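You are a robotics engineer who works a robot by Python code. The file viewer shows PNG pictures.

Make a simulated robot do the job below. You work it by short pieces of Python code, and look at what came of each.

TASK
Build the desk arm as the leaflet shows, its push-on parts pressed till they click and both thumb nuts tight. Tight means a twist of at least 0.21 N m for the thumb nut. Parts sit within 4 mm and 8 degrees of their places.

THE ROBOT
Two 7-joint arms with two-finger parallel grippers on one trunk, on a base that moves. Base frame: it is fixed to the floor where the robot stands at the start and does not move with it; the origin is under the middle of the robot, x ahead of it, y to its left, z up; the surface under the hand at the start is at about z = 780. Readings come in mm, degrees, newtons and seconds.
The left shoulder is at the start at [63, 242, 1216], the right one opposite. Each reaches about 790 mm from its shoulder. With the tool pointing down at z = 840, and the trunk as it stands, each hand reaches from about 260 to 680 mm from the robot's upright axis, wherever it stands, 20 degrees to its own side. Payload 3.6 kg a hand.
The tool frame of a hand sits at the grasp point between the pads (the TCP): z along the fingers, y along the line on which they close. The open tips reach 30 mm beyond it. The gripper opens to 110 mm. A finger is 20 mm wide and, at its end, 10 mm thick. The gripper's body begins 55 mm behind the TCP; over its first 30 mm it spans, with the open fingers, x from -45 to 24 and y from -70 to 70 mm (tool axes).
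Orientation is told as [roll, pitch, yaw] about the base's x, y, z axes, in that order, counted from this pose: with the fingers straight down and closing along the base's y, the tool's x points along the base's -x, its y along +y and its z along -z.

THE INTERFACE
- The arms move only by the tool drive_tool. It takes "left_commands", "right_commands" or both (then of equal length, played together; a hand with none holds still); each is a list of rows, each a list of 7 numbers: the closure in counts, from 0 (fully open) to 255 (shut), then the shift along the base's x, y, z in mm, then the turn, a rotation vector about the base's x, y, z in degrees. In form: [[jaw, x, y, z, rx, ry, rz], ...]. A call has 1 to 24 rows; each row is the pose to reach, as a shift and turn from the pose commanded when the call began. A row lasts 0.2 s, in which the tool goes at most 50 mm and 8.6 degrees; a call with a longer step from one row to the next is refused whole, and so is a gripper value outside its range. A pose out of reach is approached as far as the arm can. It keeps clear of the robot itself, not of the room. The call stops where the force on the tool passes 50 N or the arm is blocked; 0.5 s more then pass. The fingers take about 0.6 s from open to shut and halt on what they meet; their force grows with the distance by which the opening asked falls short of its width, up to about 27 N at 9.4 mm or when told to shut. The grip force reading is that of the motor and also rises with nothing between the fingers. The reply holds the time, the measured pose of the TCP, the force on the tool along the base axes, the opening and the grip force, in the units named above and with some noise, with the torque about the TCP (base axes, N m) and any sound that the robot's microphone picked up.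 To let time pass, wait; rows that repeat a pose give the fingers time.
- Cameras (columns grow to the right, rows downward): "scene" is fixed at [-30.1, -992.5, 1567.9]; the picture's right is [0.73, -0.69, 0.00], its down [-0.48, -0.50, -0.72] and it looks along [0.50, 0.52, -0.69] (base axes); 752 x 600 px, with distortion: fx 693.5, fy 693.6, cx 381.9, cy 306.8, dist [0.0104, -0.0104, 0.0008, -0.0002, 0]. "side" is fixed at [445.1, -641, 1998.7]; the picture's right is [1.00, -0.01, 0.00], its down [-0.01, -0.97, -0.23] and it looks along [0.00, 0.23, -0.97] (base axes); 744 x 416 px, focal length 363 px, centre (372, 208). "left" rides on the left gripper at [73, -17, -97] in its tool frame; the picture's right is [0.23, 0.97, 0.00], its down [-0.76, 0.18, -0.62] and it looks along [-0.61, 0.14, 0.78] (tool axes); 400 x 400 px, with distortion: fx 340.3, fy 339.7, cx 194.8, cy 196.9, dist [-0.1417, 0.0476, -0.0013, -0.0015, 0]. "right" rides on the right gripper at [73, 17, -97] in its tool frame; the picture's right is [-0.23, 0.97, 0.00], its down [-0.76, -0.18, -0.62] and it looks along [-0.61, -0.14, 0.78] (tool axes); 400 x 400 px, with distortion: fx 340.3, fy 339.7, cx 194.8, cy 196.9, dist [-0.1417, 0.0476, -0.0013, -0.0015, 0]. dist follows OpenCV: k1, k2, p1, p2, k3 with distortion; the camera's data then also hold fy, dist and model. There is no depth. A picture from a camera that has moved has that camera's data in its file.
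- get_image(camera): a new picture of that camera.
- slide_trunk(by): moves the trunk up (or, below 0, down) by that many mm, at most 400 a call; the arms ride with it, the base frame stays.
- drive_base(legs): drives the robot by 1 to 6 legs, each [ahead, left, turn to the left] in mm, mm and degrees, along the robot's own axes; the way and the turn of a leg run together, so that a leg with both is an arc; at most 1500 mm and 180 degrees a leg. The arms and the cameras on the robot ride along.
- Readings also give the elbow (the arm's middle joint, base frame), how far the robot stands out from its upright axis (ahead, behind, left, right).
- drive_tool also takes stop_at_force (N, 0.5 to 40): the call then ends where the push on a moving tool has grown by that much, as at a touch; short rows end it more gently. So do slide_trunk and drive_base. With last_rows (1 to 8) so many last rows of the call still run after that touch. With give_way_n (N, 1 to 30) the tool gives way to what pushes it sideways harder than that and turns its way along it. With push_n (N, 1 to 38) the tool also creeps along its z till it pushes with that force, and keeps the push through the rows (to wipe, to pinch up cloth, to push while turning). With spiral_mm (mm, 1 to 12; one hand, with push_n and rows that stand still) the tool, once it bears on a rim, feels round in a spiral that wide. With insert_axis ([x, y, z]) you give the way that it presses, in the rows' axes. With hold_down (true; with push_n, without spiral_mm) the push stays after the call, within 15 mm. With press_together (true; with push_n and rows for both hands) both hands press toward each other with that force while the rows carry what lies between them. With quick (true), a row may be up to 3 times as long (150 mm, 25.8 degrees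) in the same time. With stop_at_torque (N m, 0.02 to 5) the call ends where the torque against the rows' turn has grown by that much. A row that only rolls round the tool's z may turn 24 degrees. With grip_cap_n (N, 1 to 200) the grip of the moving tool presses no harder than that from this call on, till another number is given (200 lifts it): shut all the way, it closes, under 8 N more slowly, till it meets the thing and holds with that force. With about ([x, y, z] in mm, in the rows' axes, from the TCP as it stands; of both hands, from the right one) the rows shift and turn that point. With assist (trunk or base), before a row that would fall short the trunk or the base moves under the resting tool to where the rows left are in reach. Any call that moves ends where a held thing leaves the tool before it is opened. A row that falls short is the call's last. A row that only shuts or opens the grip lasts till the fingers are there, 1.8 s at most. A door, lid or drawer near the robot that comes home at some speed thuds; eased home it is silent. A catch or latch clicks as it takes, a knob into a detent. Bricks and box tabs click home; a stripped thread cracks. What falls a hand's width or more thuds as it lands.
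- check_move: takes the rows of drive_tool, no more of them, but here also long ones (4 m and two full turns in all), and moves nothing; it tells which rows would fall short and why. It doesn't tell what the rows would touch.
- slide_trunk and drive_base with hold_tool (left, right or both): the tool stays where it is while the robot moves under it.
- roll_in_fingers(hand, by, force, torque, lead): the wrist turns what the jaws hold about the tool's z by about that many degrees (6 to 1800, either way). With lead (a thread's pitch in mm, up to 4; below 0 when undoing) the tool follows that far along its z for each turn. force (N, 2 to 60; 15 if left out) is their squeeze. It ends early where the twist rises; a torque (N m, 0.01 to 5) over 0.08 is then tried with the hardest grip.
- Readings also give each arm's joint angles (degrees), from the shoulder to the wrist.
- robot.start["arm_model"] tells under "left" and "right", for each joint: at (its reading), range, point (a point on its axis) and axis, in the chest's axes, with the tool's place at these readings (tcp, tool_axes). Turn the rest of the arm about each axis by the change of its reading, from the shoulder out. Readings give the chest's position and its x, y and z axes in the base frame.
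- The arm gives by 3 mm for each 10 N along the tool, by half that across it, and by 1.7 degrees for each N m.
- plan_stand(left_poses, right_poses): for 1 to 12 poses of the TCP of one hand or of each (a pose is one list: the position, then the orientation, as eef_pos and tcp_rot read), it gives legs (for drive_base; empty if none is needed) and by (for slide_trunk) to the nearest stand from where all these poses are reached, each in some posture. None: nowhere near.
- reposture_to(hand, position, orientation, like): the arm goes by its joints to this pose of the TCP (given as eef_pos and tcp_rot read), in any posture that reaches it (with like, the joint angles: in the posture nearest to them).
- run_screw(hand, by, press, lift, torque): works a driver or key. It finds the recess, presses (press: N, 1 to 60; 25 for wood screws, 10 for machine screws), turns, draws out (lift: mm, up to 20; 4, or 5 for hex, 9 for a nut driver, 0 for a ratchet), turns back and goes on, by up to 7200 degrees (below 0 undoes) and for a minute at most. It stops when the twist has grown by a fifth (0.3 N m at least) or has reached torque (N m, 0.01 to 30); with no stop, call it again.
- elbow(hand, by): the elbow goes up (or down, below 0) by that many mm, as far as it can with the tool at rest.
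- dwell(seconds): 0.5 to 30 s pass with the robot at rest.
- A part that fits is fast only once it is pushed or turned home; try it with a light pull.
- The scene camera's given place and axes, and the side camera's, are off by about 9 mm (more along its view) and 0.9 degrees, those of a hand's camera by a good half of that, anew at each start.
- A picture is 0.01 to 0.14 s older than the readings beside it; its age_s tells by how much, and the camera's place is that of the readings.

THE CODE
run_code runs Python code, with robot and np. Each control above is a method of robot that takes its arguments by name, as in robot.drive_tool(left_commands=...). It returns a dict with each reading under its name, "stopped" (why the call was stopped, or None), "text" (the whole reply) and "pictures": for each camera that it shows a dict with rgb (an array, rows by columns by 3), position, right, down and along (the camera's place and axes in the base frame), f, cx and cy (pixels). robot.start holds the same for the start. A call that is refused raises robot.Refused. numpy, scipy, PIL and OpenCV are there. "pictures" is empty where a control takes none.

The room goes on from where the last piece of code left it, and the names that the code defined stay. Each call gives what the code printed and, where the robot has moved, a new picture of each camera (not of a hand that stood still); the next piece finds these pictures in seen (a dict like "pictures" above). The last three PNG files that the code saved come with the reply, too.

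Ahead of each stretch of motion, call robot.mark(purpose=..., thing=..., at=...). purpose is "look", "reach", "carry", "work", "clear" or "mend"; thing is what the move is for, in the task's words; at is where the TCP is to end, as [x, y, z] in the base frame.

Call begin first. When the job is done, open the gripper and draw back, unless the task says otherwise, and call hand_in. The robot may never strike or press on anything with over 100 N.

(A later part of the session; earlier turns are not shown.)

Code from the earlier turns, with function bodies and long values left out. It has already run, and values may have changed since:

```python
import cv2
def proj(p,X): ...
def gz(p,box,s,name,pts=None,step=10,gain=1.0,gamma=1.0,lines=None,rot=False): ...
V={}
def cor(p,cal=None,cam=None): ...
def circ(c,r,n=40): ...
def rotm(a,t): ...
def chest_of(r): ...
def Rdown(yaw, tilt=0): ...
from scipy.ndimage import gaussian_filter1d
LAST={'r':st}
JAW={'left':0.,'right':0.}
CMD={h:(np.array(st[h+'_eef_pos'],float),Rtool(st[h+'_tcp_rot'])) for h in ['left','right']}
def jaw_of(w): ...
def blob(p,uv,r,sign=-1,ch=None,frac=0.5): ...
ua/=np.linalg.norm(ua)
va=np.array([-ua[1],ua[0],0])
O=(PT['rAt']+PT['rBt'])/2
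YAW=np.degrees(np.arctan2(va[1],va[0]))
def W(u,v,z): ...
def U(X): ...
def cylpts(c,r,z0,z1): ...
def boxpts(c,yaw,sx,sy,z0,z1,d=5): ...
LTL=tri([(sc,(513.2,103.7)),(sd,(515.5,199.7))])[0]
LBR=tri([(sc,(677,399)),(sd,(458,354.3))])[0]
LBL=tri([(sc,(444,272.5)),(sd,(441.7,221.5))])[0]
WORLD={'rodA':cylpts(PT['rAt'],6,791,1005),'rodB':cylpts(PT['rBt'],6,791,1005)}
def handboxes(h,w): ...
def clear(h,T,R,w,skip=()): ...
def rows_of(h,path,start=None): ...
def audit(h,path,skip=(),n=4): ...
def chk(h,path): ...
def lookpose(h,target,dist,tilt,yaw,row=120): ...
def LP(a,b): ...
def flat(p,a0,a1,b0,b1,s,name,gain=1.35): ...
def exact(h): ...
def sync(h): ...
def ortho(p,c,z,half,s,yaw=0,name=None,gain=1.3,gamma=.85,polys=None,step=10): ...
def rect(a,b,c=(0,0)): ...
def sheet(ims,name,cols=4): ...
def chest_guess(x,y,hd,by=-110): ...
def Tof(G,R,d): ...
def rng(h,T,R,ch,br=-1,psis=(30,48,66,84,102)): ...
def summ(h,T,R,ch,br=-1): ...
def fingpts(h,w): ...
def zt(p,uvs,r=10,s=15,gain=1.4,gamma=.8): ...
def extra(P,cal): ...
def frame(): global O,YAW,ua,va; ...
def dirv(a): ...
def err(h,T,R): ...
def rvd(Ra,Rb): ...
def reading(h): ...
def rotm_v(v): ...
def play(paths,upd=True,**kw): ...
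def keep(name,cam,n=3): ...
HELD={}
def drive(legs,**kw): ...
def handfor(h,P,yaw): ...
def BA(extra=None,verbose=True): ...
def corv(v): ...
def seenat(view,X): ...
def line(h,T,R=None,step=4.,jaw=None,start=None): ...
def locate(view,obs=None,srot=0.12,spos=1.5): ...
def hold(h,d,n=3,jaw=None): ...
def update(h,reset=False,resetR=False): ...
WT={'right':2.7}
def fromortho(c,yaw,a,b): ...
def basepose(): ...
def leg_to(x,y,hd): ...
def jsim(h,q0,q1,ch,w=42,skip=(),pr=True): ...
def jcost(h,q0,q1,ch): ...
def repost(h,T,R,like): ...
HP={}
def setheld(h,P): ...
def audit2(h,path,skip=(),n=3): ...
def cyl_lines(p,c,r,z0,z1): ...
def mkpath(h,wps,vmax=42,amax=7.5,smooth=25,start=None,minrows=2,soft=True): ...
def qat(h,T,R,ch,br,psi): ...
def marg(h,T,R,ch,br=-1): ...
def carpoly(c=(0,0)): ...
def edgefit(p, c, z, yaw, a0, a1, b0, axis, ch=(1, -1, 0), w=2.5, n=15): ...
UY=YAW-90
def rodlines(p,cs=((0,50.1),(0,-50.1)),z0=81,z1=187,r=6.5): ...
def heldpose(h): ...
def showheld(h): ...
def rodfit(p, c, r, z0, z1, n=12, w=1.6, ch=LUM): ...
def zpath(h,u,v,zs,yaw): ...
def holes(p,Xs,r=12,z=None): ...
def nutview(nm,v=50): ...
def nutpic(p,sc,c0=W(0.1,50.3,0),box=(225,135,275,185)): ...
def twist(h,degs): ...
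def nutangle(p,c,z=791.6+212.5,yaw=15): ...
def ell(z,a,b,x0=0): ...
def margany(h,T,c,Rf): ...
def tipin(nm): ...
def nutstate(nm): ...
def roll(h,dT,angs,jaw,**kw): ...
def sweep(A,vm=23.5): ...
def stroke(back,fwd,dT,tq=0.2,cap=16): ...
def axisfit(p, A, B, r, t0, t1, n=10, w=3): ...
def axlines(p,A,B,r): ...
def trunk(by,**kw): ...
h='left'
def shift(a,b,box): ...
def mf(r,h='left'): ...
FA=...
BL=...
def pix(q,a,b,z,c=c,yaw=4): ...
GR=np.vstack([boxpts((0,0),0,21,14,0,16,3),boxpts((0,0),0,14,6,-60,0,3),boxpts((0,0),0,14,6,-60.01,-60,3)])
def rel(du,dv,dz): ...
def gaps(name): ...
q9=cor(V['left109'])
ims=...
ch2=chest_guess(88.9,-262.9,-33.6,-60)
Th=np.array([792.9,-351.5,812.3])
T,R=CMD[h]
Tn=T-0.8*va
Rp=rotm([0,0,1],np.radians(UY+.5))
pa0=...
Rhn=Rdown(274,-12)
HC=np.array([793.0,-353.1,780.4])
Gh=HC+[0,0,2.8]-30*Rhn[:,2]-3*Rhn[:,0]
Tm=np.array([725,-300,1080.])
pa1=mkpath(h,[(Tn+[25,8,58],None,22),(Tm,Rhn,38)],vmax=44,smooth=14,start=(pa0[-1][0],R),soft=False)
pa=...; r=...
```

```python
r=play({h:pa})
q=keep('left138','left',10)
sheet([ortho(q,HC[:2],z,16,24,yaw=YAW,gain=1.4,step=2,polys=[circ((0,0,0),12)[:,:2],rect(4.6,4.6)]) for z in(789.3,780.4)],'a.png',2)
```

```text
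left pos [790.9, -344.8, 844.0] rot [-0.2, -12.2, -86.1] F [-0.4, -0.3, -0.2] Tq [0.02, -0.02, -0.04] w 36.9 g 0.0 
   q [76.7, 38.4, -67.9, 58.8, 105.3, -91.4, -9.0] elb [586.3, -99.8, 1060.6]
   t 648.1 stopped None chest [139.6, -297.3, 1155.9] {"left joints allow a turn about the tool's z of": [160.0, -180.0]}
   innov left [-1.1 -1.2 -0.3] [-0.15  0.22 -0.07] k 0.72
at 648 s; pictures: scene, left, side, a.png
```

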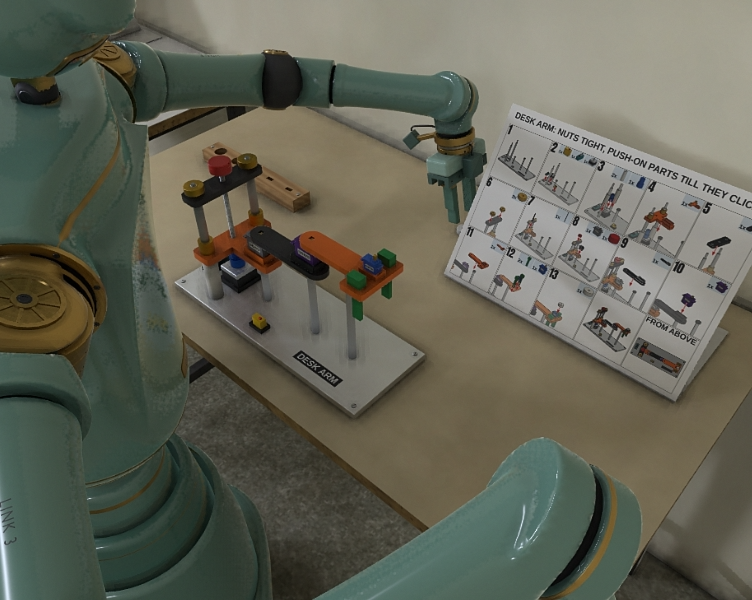

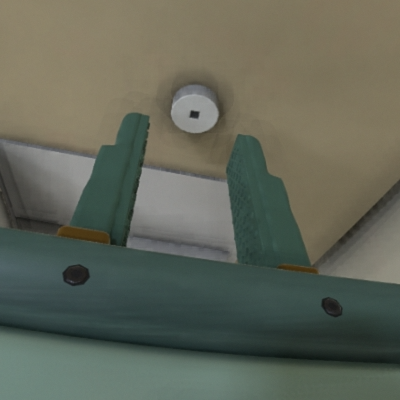

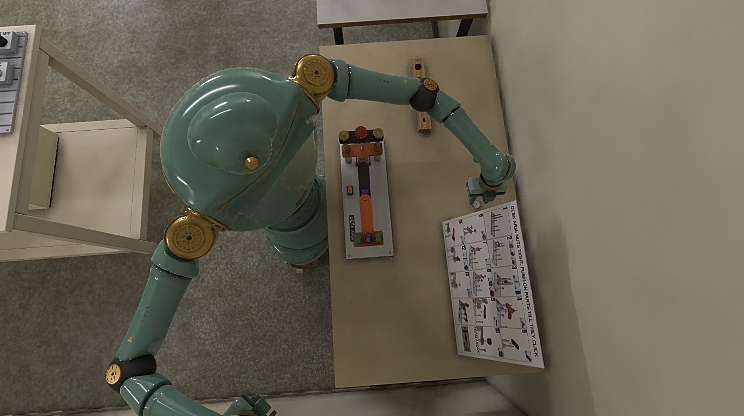

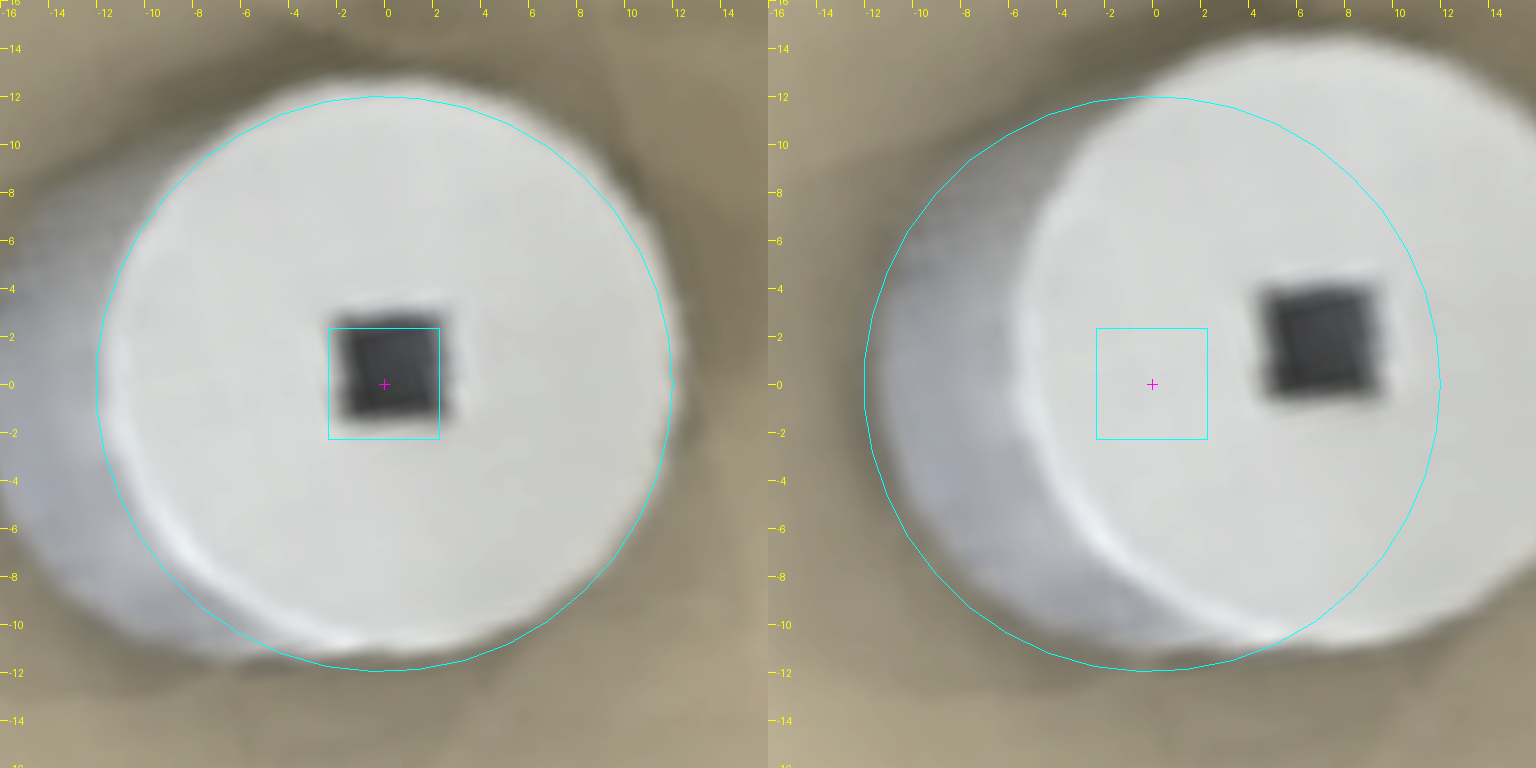

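```python
HC2=fromortho(HC[:2],YAW,0.35,0.7);HC2[2]=780.4
Rhn=Rdown(277,-12)
Gh=HC2+[0,0,3.0]-30*Rhn[:,2]-3*Rhn[:,0]
pa=mkpath(h,[(Gh,Rhn,33)],vmax=13)
audit(h,pa,n=2)
r=play({h:pa+[(Gh,Rhn,255)]},upd=False)
q=keep('left139','left',10)
sheet([ortho(q,HC2[:2],z,16,24,yaw=7,gain=1.5,step=2,polys=[circ((0,0,0),12)[:,:2],rect(4.6,4.6)]) for z in(789.3,780.4)],'a.png',2)
```

```text
left 7 rows; clearance [('table', (1.6, 'tip-1', 6)), ('leaflet', (30.1, 'wrist', 6))]
left pos [795.1, -348.6, 812.0] rot [0.3, -12.1, -83.1] F [0.1, 0.4, -0.2] Tq [0.0, 0.01, 0.02] w 23.0 g 27.0 
   q [74.4, 35.5, -67.9, 54.1, 101.4, -86.4, -9.9] elb [585.5, -108.3, 1043.8]
   t 650.4 stopped None chest [139.5, -297.1, 1155.9] {"left joints allow a turn about the tool's z of": [160.0, -180.0]}
at 650 s; pictures: scene, left, side, a.png
```

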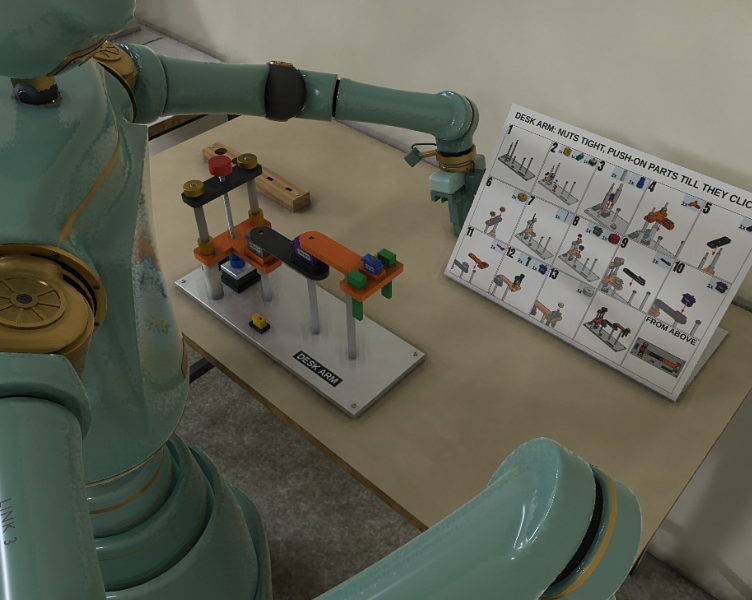

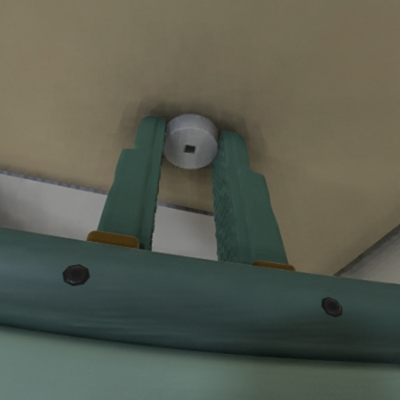

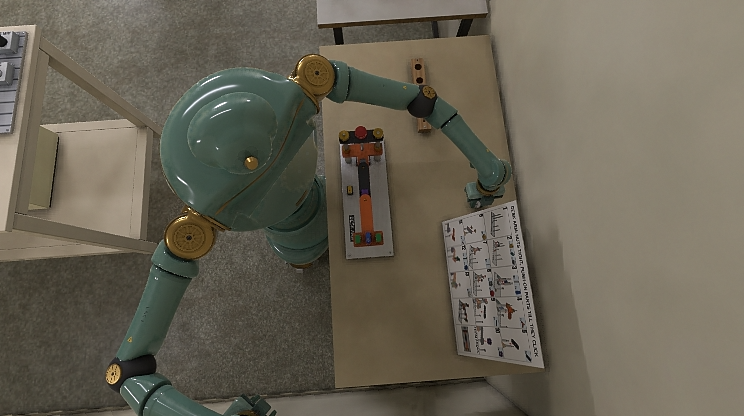

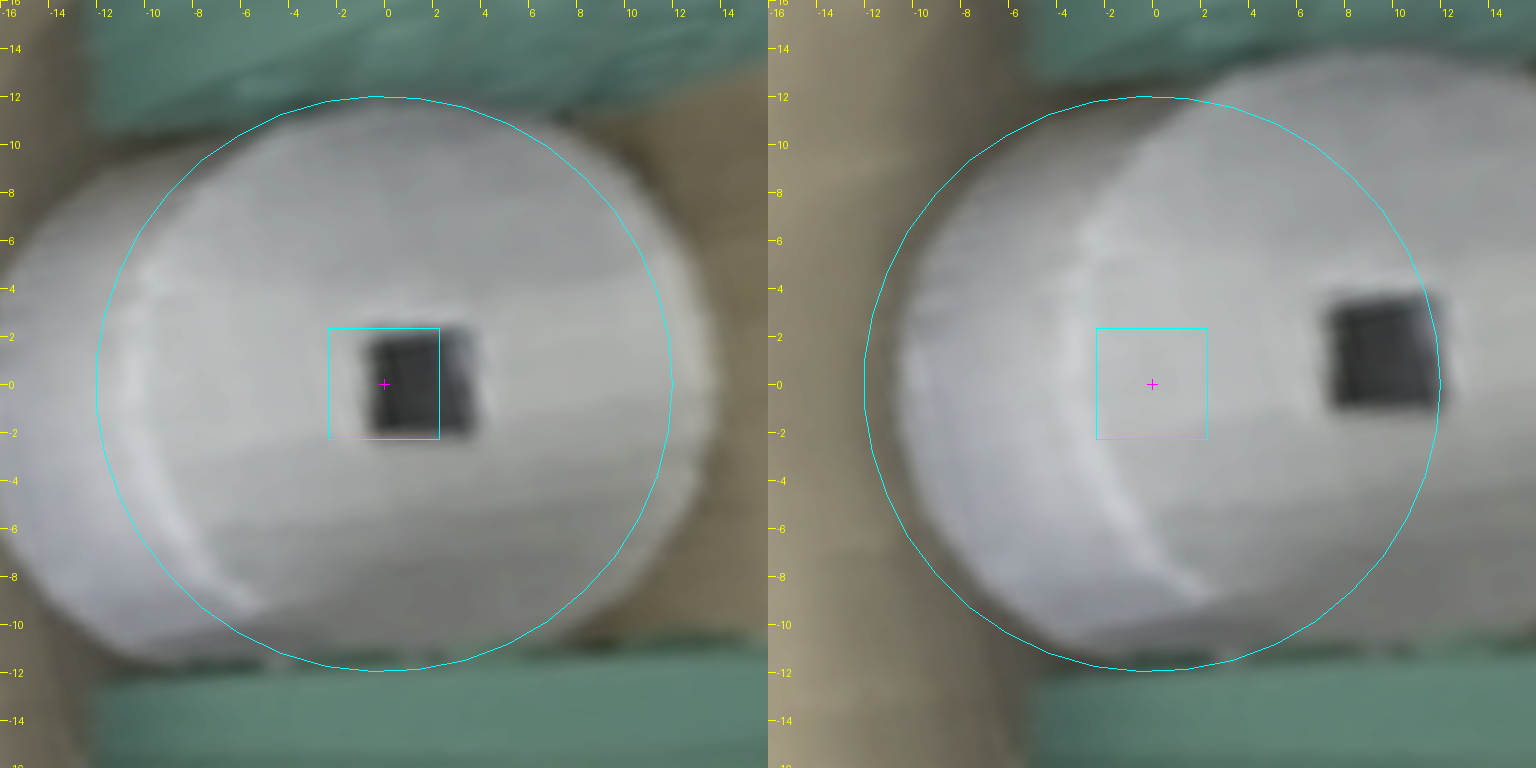

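```python
T,R=CMD[h]
P=fromortho(HC2[:2],7,0.55,-0.1);P[2]=781.7
Rp=rotm([0,0,1],np.radians(277.8-360))
HELD[h]={'R':R.T@Rp,'p':R.T@(P-T)};print(HELD[h]['p'])
HN=np.vstack([cylpts((0,0),12,0,9),circ((0,0,0),6,8)]);setheld(h,HN);WT[h]=0.05
hy=UY+0.5
Th,Rh=handfor(h,W(311.5,0.6,241),hy)
pa=mkpath(h,[(T-50*R[:,2],None,None),(np.array([720,-310,975.]),None,None),(np.array([560,-430,1078.]),Rh,None),(Th+[25,8,12],Rh,None),(Th,Rh,None)],vmax=44,smooth=18)
audit2(h,pa,n=4);chk(h,pa)
robot.mark(purpose='carry',thing='horn',at=handfor(h,W(311.5,0.6,214.6),hy)[0].round(1).tolist())
r=play({h:pa});showheld(h)
q=keep('left140','left',10);s=keep('scene140','scene',10)
P,Rp=heldpose(h)
c=W(311,0.6,0)[:2]
sheet([ortho(q,c,O[2]+220.6,16,24,yaw=YAW,gain=1.6,step=2,polys=[rect(4,4)]),ortho(q,P[:2],P[2]+9,16,24,yaw=YAW,gain=1.4,step=2,polys=[circ((0,0,0),12)[:,:2],rect(4.6,4.6)])],'a.png',2)
L=[proj(s,circ((P[0],P[1],P[2]+z),12)) for z in(0,9)]
gz(s,(345,205,415,295),11,'b.png',gain=1.4,gamma=.8,lines=L,pts=list(proj(s,np.array([W(311,0.6,220.6)]))))
```

```text
[ 2.82 -0.1  31.78]
left 17 rows; clearance [('table', (10.2, 'tip1', 0)), ('blue', (21.2, 'tip1', 16)), ('leaflet', (31.2, 'bump', 1)), ('green2', (38.6, 'tip1', 16))]
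   held [('blue', (20.6, 16)), ('green1', (37.7, 16)), ('green2', (37.8, 16)), ('fa', (42.4, 16))]
check: every row is in reach
left pos [431.8, -498.5, 1063.1] rot [0.0, -12.0, -86.2] F [0.6, 0.4, -0.1] Tq [0.01, -0.03, 0.0] w 23.0 g 26.8 
   q [110.3, 18.4, -82.3, 110.4, 128.5, -106.1, 74.2] elb [578.9, -212.0, 1208.7]
   t 654.1 stopped None chest [139.5, -297.2, 1155.9] {"left joints allow a turn about the tool's z of": [280.0, -150.0]}
   innov left [ 1.3 -0.4 -1.4] [-0.   -0.07  0.12] k 0.63
held at [311.83   1.39 240.14] yaw err 0.56 tilt(u,v) deg [-0.   -0.04]
at 654 s; pictures: scene, left, side, a.png, b.png
```

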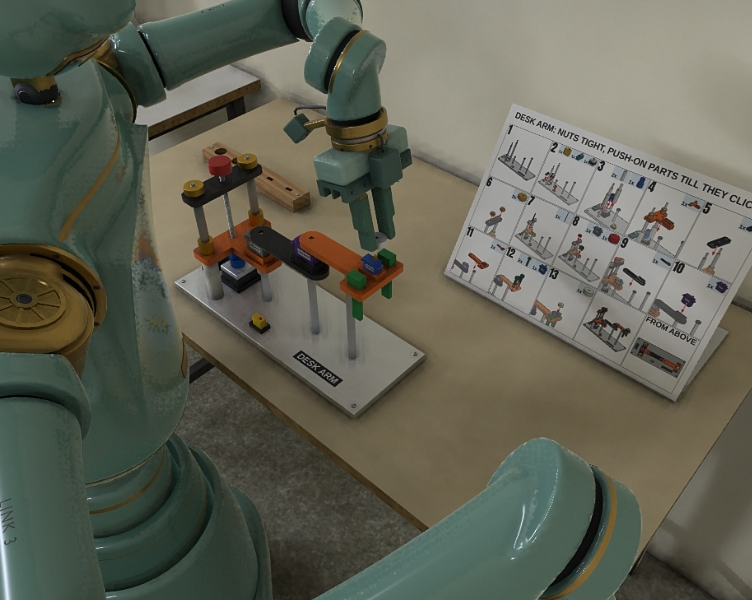

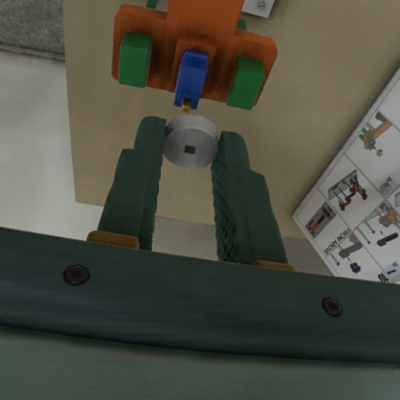

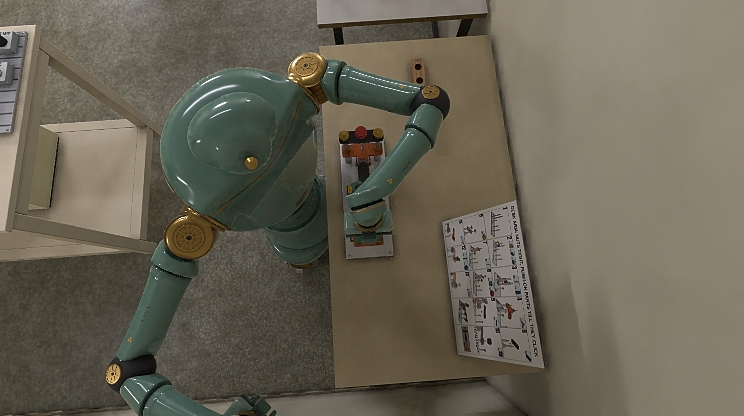

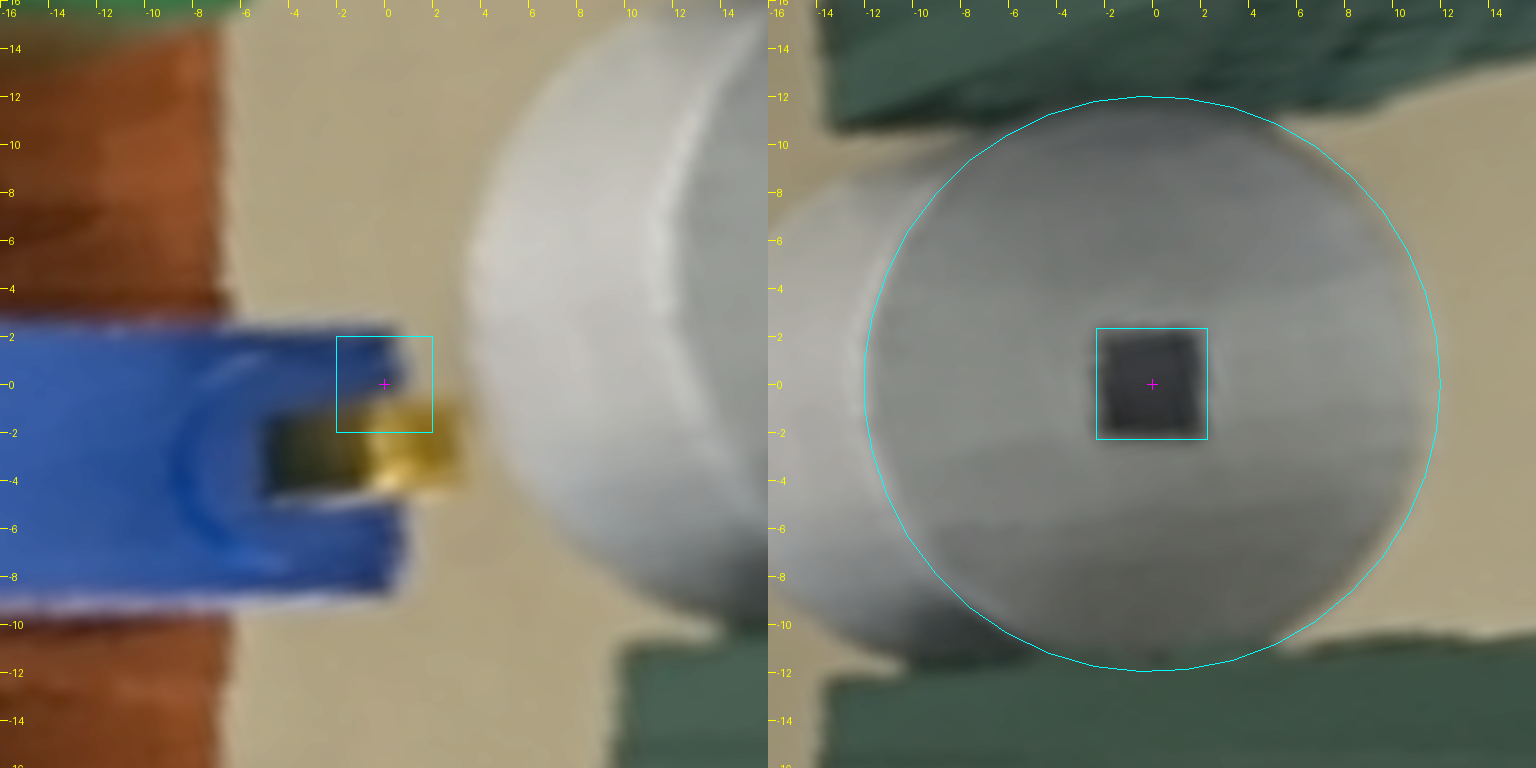

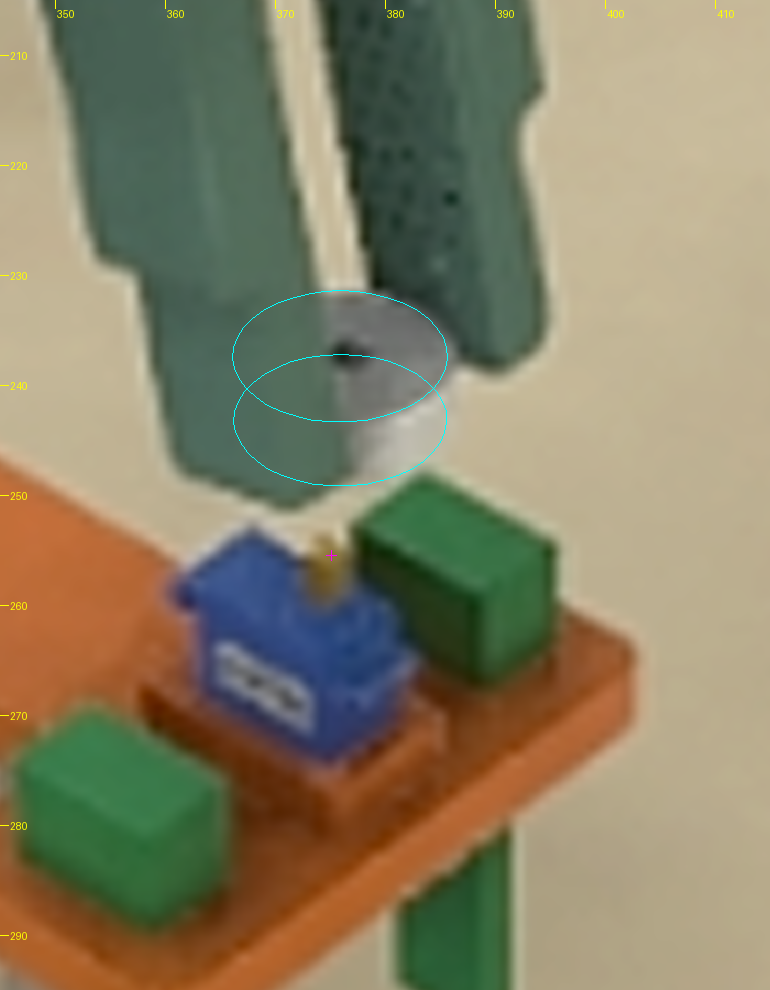

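```python
SB2={'fa hub':(300,228,325,243),'purple label':(296,246,313,259),'ua pocket':(303,263,330,281),'ua hub':(250,224,270,238),'carr':(243,255,282,274),'thead tip':(385,262,406,300),'knob':(205,152,235,180),'post2':(305,290,322,336)}
for b in('scene129','scene137','scene140'):
    print(b,{k:shift('scene119',b,x)[0] for k,x in SB2.items()})
ims=[ortho(q,W(300,0,0)[:2],O[2]+188.6,48,8,yaw=YAW,gain=1.5,step=10,polys=[rect(40,84,(5,0))]),ortho(s,W(300,0,0)[:2],O[2]+188.6,48,8,yaw=YAW,gain=1.3,step=10,polys=[rect(40,84,(5,0))])]
sheet(ims,'a.png',2)
c=W(305,0,0)[:2]
print(edgefit(q,c,O[2]+188.6,YAW,-15,-2,42,0,ch=(1,0,-1),w=4),edgefit(q,c,O[2]+188.6,YAW,-15,5,-42,0,ch=(1,0,-1),w=4),edgefit(q,c,O[2]+188.6,YAW,-20,-12,20,1,ch=(1,0,-1),w=3),edgefit(q,c,O[2]+188.6,YAW,10,18,20,1,ch=(1,0,-1),w=3))
```

```text
scene129 {'fa hub': [-0.31, 0.51], 'purple label': [-0.37, 0.65], 'ua pocket': [-0.42, 0.67], 'ua hub': [0.28, 0.24], 'carr': [-0.07, 0.13], 'thead tip': [0.61, -0.57], 'knob': [-0.16, 0.02], 'post2': [0.09, -0.1]}
scene137 {'fa hub': [2.74, -2.98], 'purple label': [-0.53, 0.85], 'ua pocket': [-0.58, 0.8], 'ua hub': [0.21, 0.24], 'carr': [-0.08, 0.13], 'thead tip': [0.32, -0.33], 'knob': [-0.16, 0.02], 'post2': [0.06, -0.09]}
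scene140 {'fa hub': [-0.99, 0.95], 'purple label': [-1.23, 0.88], 'ua pocket': [-1.08, 1.07], 'ua hub': [-0.0, 0.34], 'carr': [-0.23, 0.19], 'thead tip': [-0.48, 0.26], 'knob': [-0.16, -0.0], 'post2': [-0.02, -0.16]}
(39.88, -0.65, 0.14) (-41.86, 14.26, 1.13) (20.5, -0.74, 0.07) (20.47, 0.59, 0.07)
at 654 s; pictures: a.png
```

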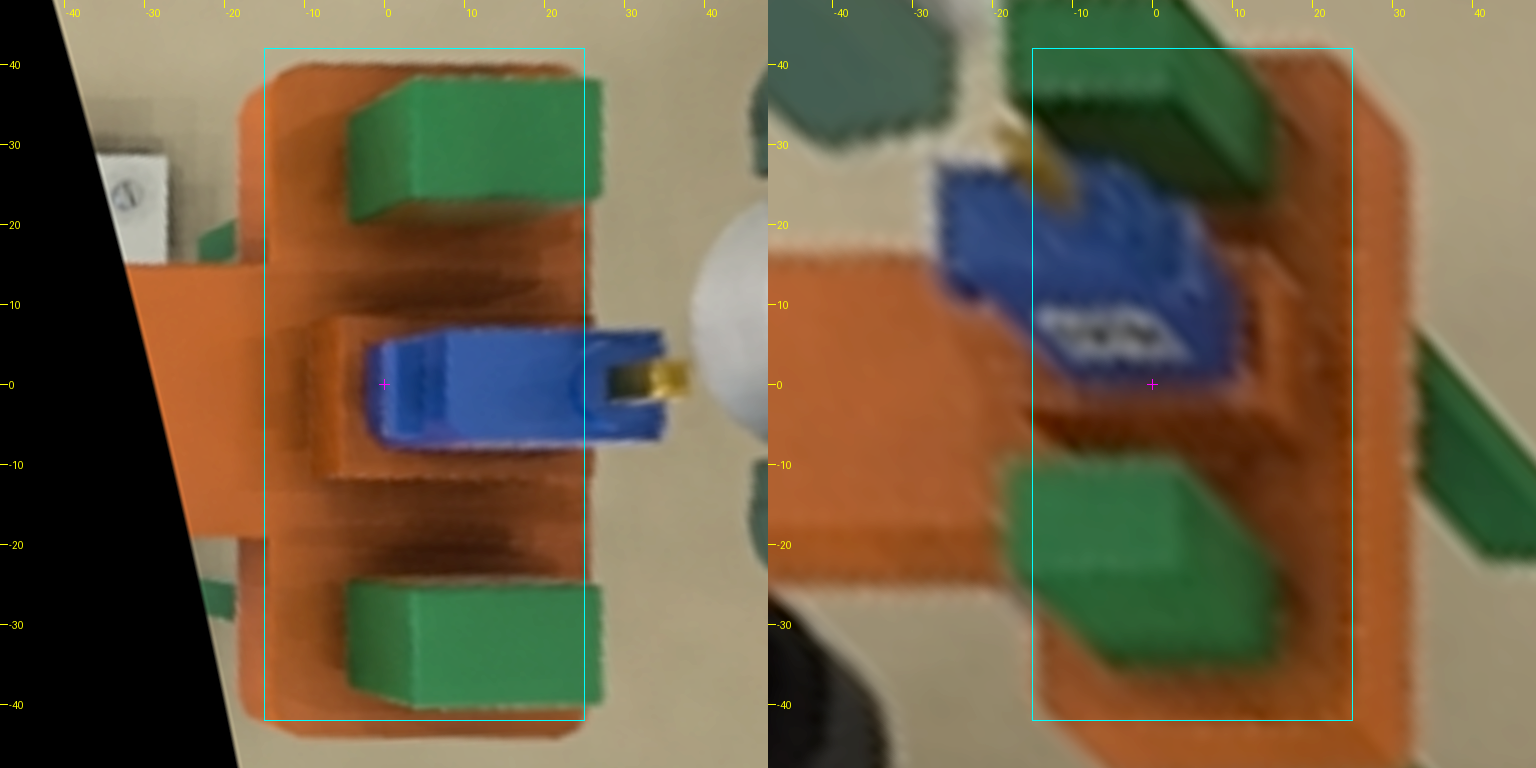

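```python
s=keep('scene140','scene',25)
g=s['rgb'].astype(float)
hb=blob(s,(376.3,237.2),3.2,sign=-1);print('hole',hb,proj(s,(P+[0,0,9])[None]))
# spline: centroid of yellowness / darkness per row
for y in range(254,260):
    xs=np.arange(370,380);row=g[y,xs];w=np.clip((row[:,0]-row[:,2])/row.sum(1),0,None);print(y,np.round(w,2))
print(proj(s,np.array([W(312.25,-2.1,220.6),W(312.25,-2.1,214.6)])),proj(s,np.array([W(313.25,-2.1,220.6),W(312.25,-1.1,220.6)])))
gz(s,(362,228,392,264),28,'b.png',gain=1.5,gamma=.9,step=2,lines=[proj(s,circ((P[0],P[1],P[2]+z),12)) for z in(0,9)]+[proj(s,np.array([W(312.25+a,-2.1+b,z) for a,b in rect(4,4)])) for z in(220.6,214.6)]+[proj(s,np.array([P+a*ua+b*va+[0,0,9] for a,b in rect(4.6,4.6)]))])
```

```text
hole [376.52 237.25] [[375.91 237.34]]
254 [0.   0.03 0.07 0.12 0.2  0.19 0.11 0.15 0.18 0.03]
255 [0.   0.   0.04 0.13 0.22 0.29 0.2  0.17 0.31 0.18]
256 [0.   0.   0.   0.24 0.33 0.3  0.26 0.2  0.26 0.17]
257 [0.   0.   0.   0.15 0.37 0.35 0.22 0.12 0.07 0.09]
258 [0.   0.   0.   0.09 0.3  0.28 0.16 0.01 0.   0.  ]
259 [0.   0.   0.   0.   0.17 0.16 0.03 0.   0.   0.  ]
[[374.39 256.9 ]
 [374.42 260.6 ]] [[374.98 257.23]
 [374.93 256.52]]
at 654 s; pictures: b.png
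```

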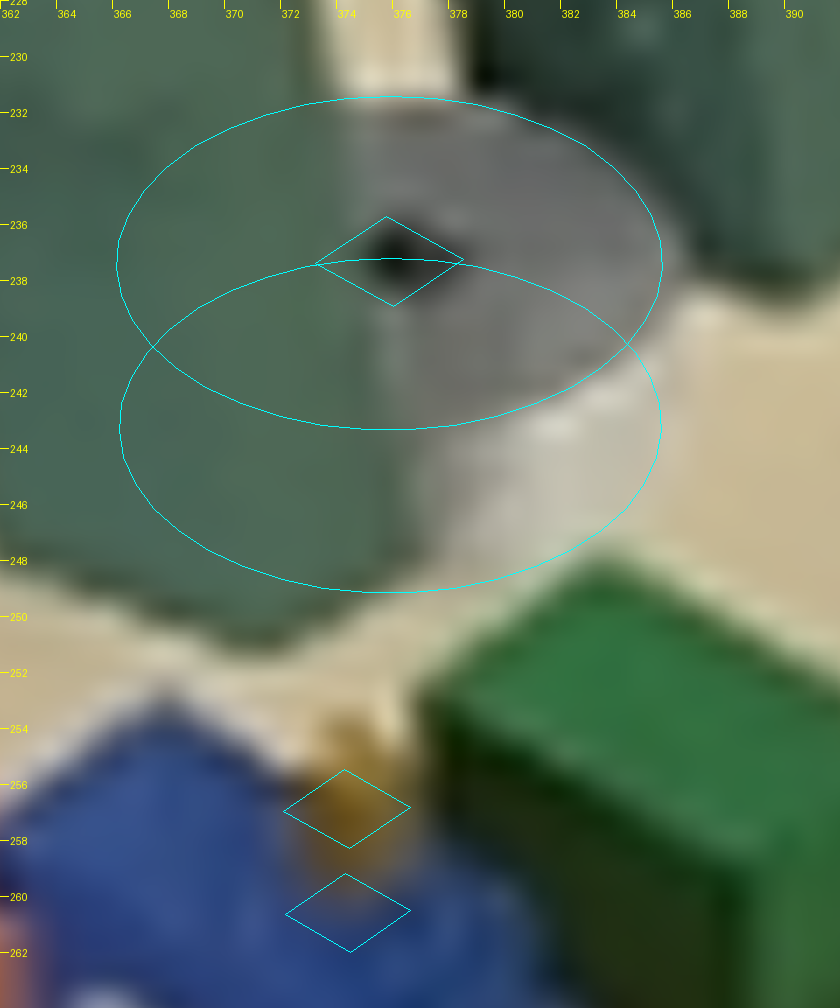

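```python
ims=[]
for k in('left116','left129','left140'):
    pp=cor(V[k]);cu=U(pp['position']);c=W(305,0,0)[:2]
    f=edgefit(pp,c,O[2]+188.6,YAW,-42+26,-42+32,20,1,ch=(1,0,-1),w=2.5) if k!='left129' else edgefit(pp,c,O[2]+188.6,YAW,-17,-12,20,1,ch=(1,0,-1),w=2.5)
    print(k,'cam',cu.round(1),'far edge',f,'tan',(311-cu[0])/(cu[2]-220.6))
    ims.append(ortho(pp,W(305+f[0]-20+5.75,0,0)[:2],O[2]+220.6,9,34,yaw=YAW,gain=1.7,step=1,polys=[rect(4,16)]))
sheet(ims,'a.png',3)
def circfit(pp,c,z,angs,r0=12,w=1.5,ch=(.33,.33,.33)):
    g=cv2.GaussianBlur(pp['rgb'].astype(np.float32)@np.array(ch,np.float32),(0,0),.5);t=np.arange(-w,w+.01,.05);out=[]
    for a in np.radians(angs):
        d=np.cos(a)*ua+np.sin(a)*va;X=np.array([c[0],c[1],z])+np.outer(r0+t,d);uv=proj(pp,X).astype(np.float32)
        pr=cv2.remap(g,uv[None,:,0],uv[None,:,1],cv2.INTER_CUBIC)[0];dd=np.abs(np.gradient(gaussian_filter1d(pr,3)));out.append(r0+t[dd.argmax()])
    a=np.radians(angs);A=np.c_[np.ones(len(a)),np.cos(a),np.sin(a)];k=np.linalg.lstsq(A,out,rcond=None)[0];return k.round(2),(A@k-out).std().round(2)
q8=cor(V['left138']);q9=cor(V['left139'])
print('138 top',circfit(q8,HC2,789.3,np.arange(-95,110,5),ch=(-.5,0,1)),'bottom',circfit(q8,HC2,780.4,np.arange(120,245,5),ch=(-.5,0,1)))
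print('140 top',circfit(q,P,P[2]+9,np.arange(-55,56,5),ch=(-1,0,1)),'bottom',circfit(q,P,P[2],np.arange(130,235,5),ch=(-1,0,1)))
```

```text
left116 cam [232.5  13.5 397.1] far edge (19.75, -0.4, 0.07) tan 0.44461625187766257
left129 cam [231.3 -42.9 396.7] far edge (19.49, -1.4, 0.09) tan 0.45237362037087775
left140 cam [213.3 -13.1 356.1] far edge (20.56, 6.43, 0.1) tan 0.7213842526672782
138 top (array([11.88,  0.02,  0.05]), np.float64(0.11)) bottom (array([11.64, -0.15, -0.04]), np.float64(0.17))
140 top (array([12.56, -0.99, -0.27]), np.float64(0.28)) bottom (array([12.07,  0.06, -0.16]), np.float64(0.28))
at 654 s; pictures: a.png
```

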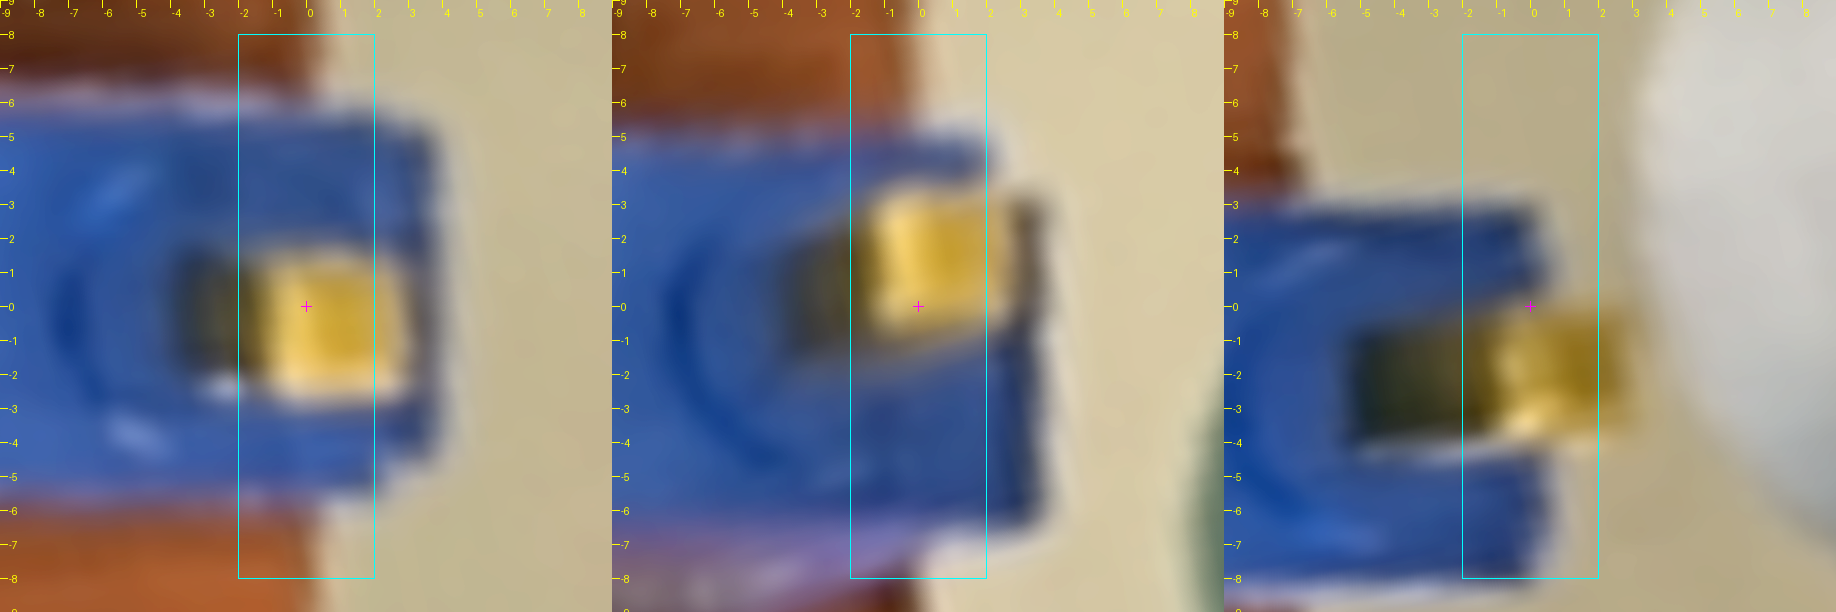

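```python
hu,hv,hy=311.4,-2.05,UY-0.2
r=play({h:zpath(h,hu,hv,[236,230,226,224.2,223.8],hy)},upd=False);showheld(h)
q1=keep('left141','left',10);s=keep('scene141','scene',15)
c=W(305,-2,0)[:2]
def ref(pp):
    return [edgefit(pp,c,O[2]+204.6,YAW,-8,2,22,0,ch=(1,-1,0),w=2),edgefit(pp,c,O[2]+204.6,YAW,-8,2,-36,0,ch=(1,-1,0),w=2),edgefit(pp,c,O[2]+188.6,YAW,24,33,-10.5,1,ch=(1,-1,0),w=2),edgefit(pp,c,O[2]+188.6,YAW,-33,-24,-10.5,1,ch=(1,-1,0),w=2),edgefit(pp,c,O[2]+188.6,YAW,-40,-26,17,0,ch=(1,0,-1),w=2) if 0 else None]
for pp in(q,q1): print(ref(pp))
sheet([ortho(pp,c,O[2]+212.6,20,20,yaw=YAW,gain=1.8,step=2,polys=[rect(23,12,(.8,-.05))]) for pp in(q,q1)],'a.png',2)
gz(s,(362,236,392,272),24,'b.png',gain=1.5,gamma=.9,step=2)
```

```text
left pos [428.7, -496.8, 1047.5] rot [0.0, -11.9, -87.2] F [-0.4, -0.3, -0.5] Tq [-0.03, 0.01, -0.01] w 23.0 g 27.2 
   q [108.2, 18.4, -83.0, 111.6, 125.9, -105.1, 73.6] elb [578.4, -214.1, 1198.1]
   t 655.5 stopped None chest [139.4, -297.2, 1155.9] {"left joints allow a turn about the tool's z of": [280.0, -150.0]}
held at [311.4   -2.05 223.8 ] yaw err -0.20 tilt(u,v) deg [0. 0.]
[(21.72, 0.84, 0.03), (-35.85, 0.76, 0.01), (-9.73, -0.45, 0.03), (-9.79, -0.96, 0.04), None]
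[(21.04, 0.54, 0.03), (-36.4, 1.26, 0.01), (-9.62, -0.43, 0.04), (-9.45, -0.42, 0.03), None]
at 656 s; pictures: scene, left, side, a.png, b.png
```

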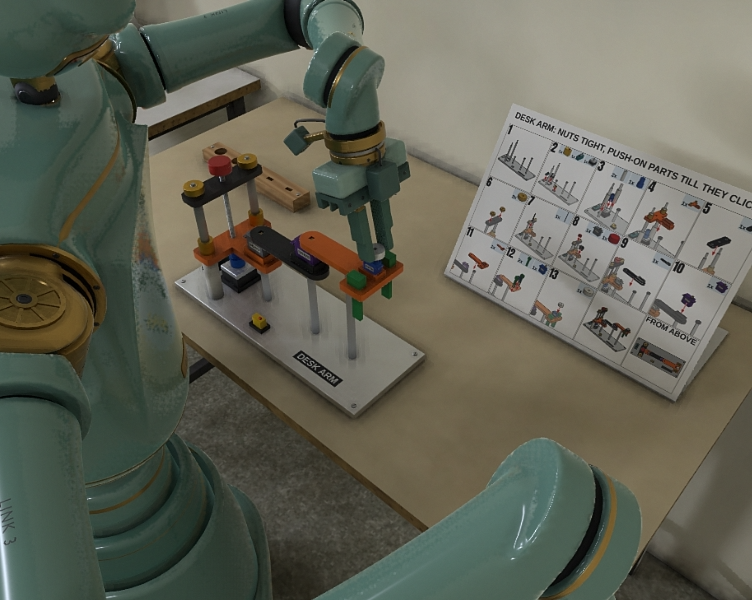

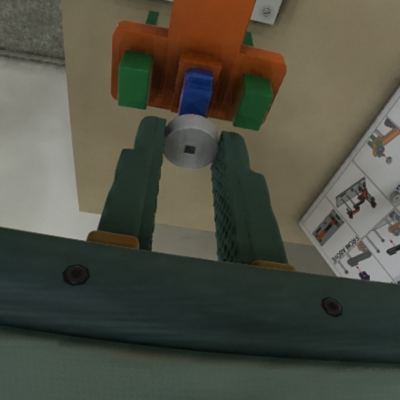

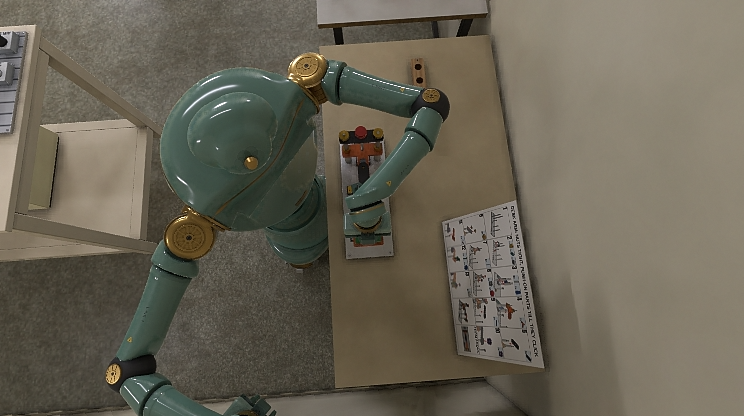

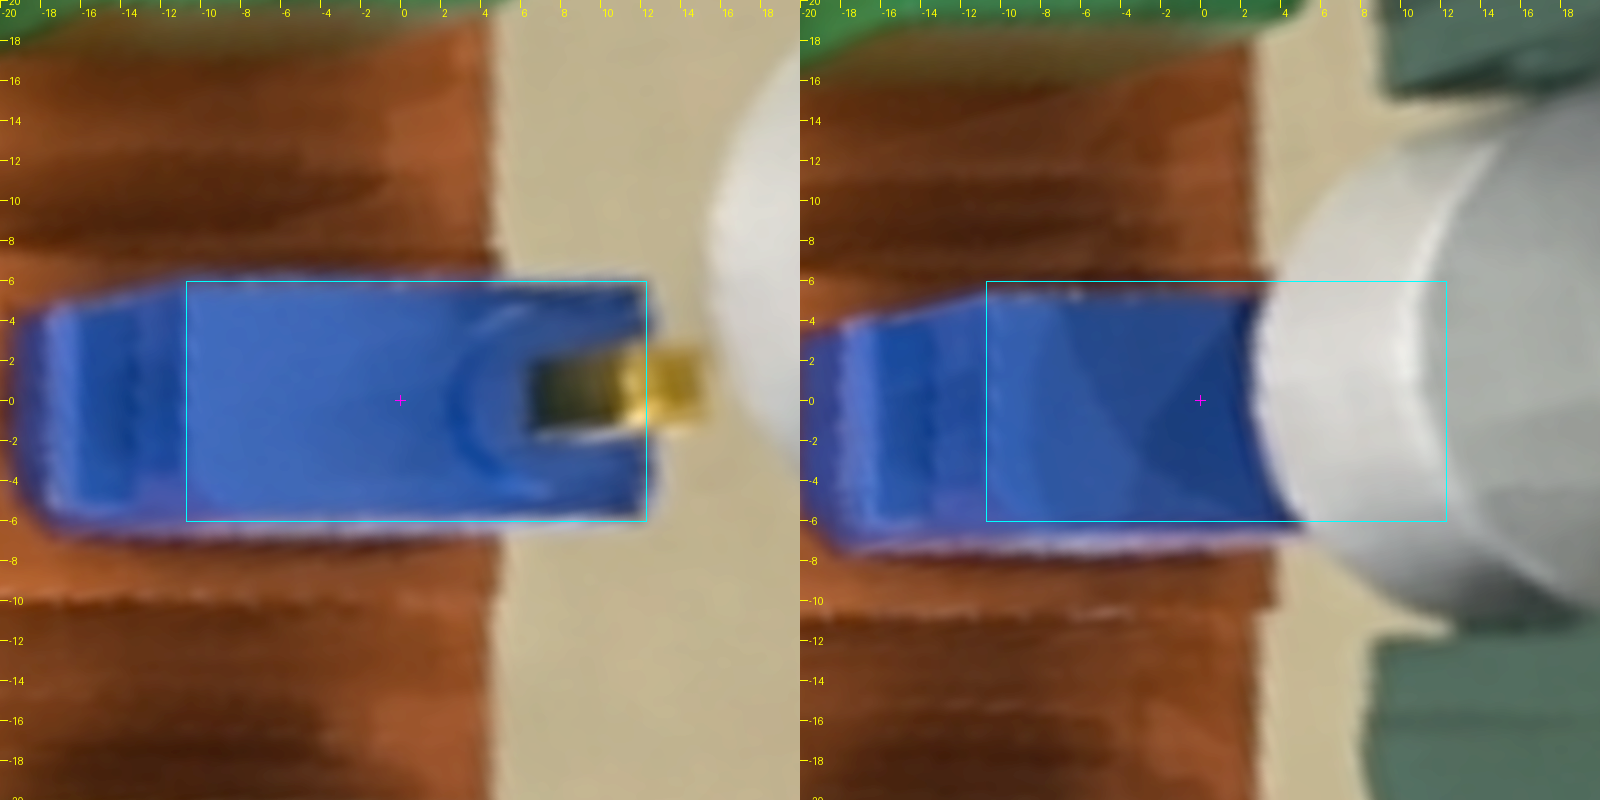

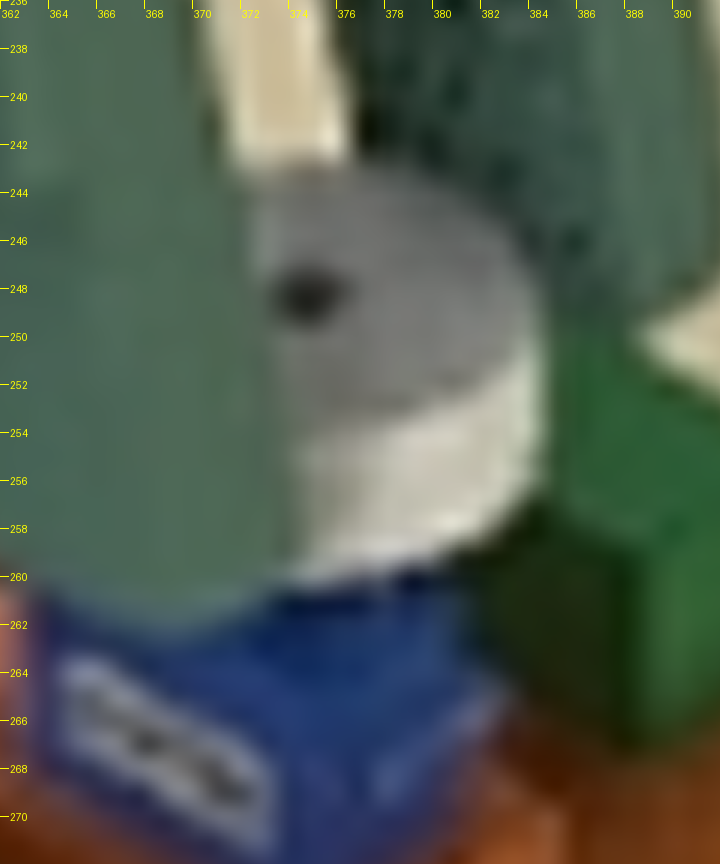

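```python
hu,hv=311.55,-2.6
robot.mark(purpose='work',thing='horn',at=handfor(h,W(hu,hv,215.4),hy)[0].round(1).tolist())
r=play({h:zpath(h,hu,hv,[223.3,222.6,221.9,221.2,220.5,219.7,218.8,217.9,217.2],hy)},stop_at_force=3,upd=False);showheld(h)
q2=keep('left142','left',10);s=keep('scene142','scene',12)
print(ref(q2))
P,_=heldpose(h)
ortho(q2,P[:2],P[2]+8.3,14,26,yaw=YAW,gain=1.8,step=2,polys=[rect(4.6,4.6)],name='a.png')
gz(s,(362,236,392,272),24,'b.png',gain=1.5,gamma=.9,step=2)
```

```text
left pos [428.0, -496.6, 1040.5] rot [0.0, -11.9, -87.2] F [1.2, -0.5, 1.0] Tq [-0.01, -0.03, 0.0] w 23.0 g 27.0 
   q [107.5, 18.5, -83.4, 112.2, 124.7, -104.6, 73.8] elb [578.9, -214.3, 1194.4]
   t 657.7 stopped None chest [139.5, -297.2, 1155.9] {"left joints allow a turn about the tool's z of": [280.0, -150.0]}
held at [311.55  -2.6  217.2 ] yaw err -0.20 tilt(u,v) deg [0. 0.]
[(21.43, 0.56, 0.03), (-35.93, 0.79, 0.02), (-9.22, -0.62, 0.02), (-9.1, -0.55, 0.02), None]
at 658 s; pictures: scene, left, side, a.png, b.png
```

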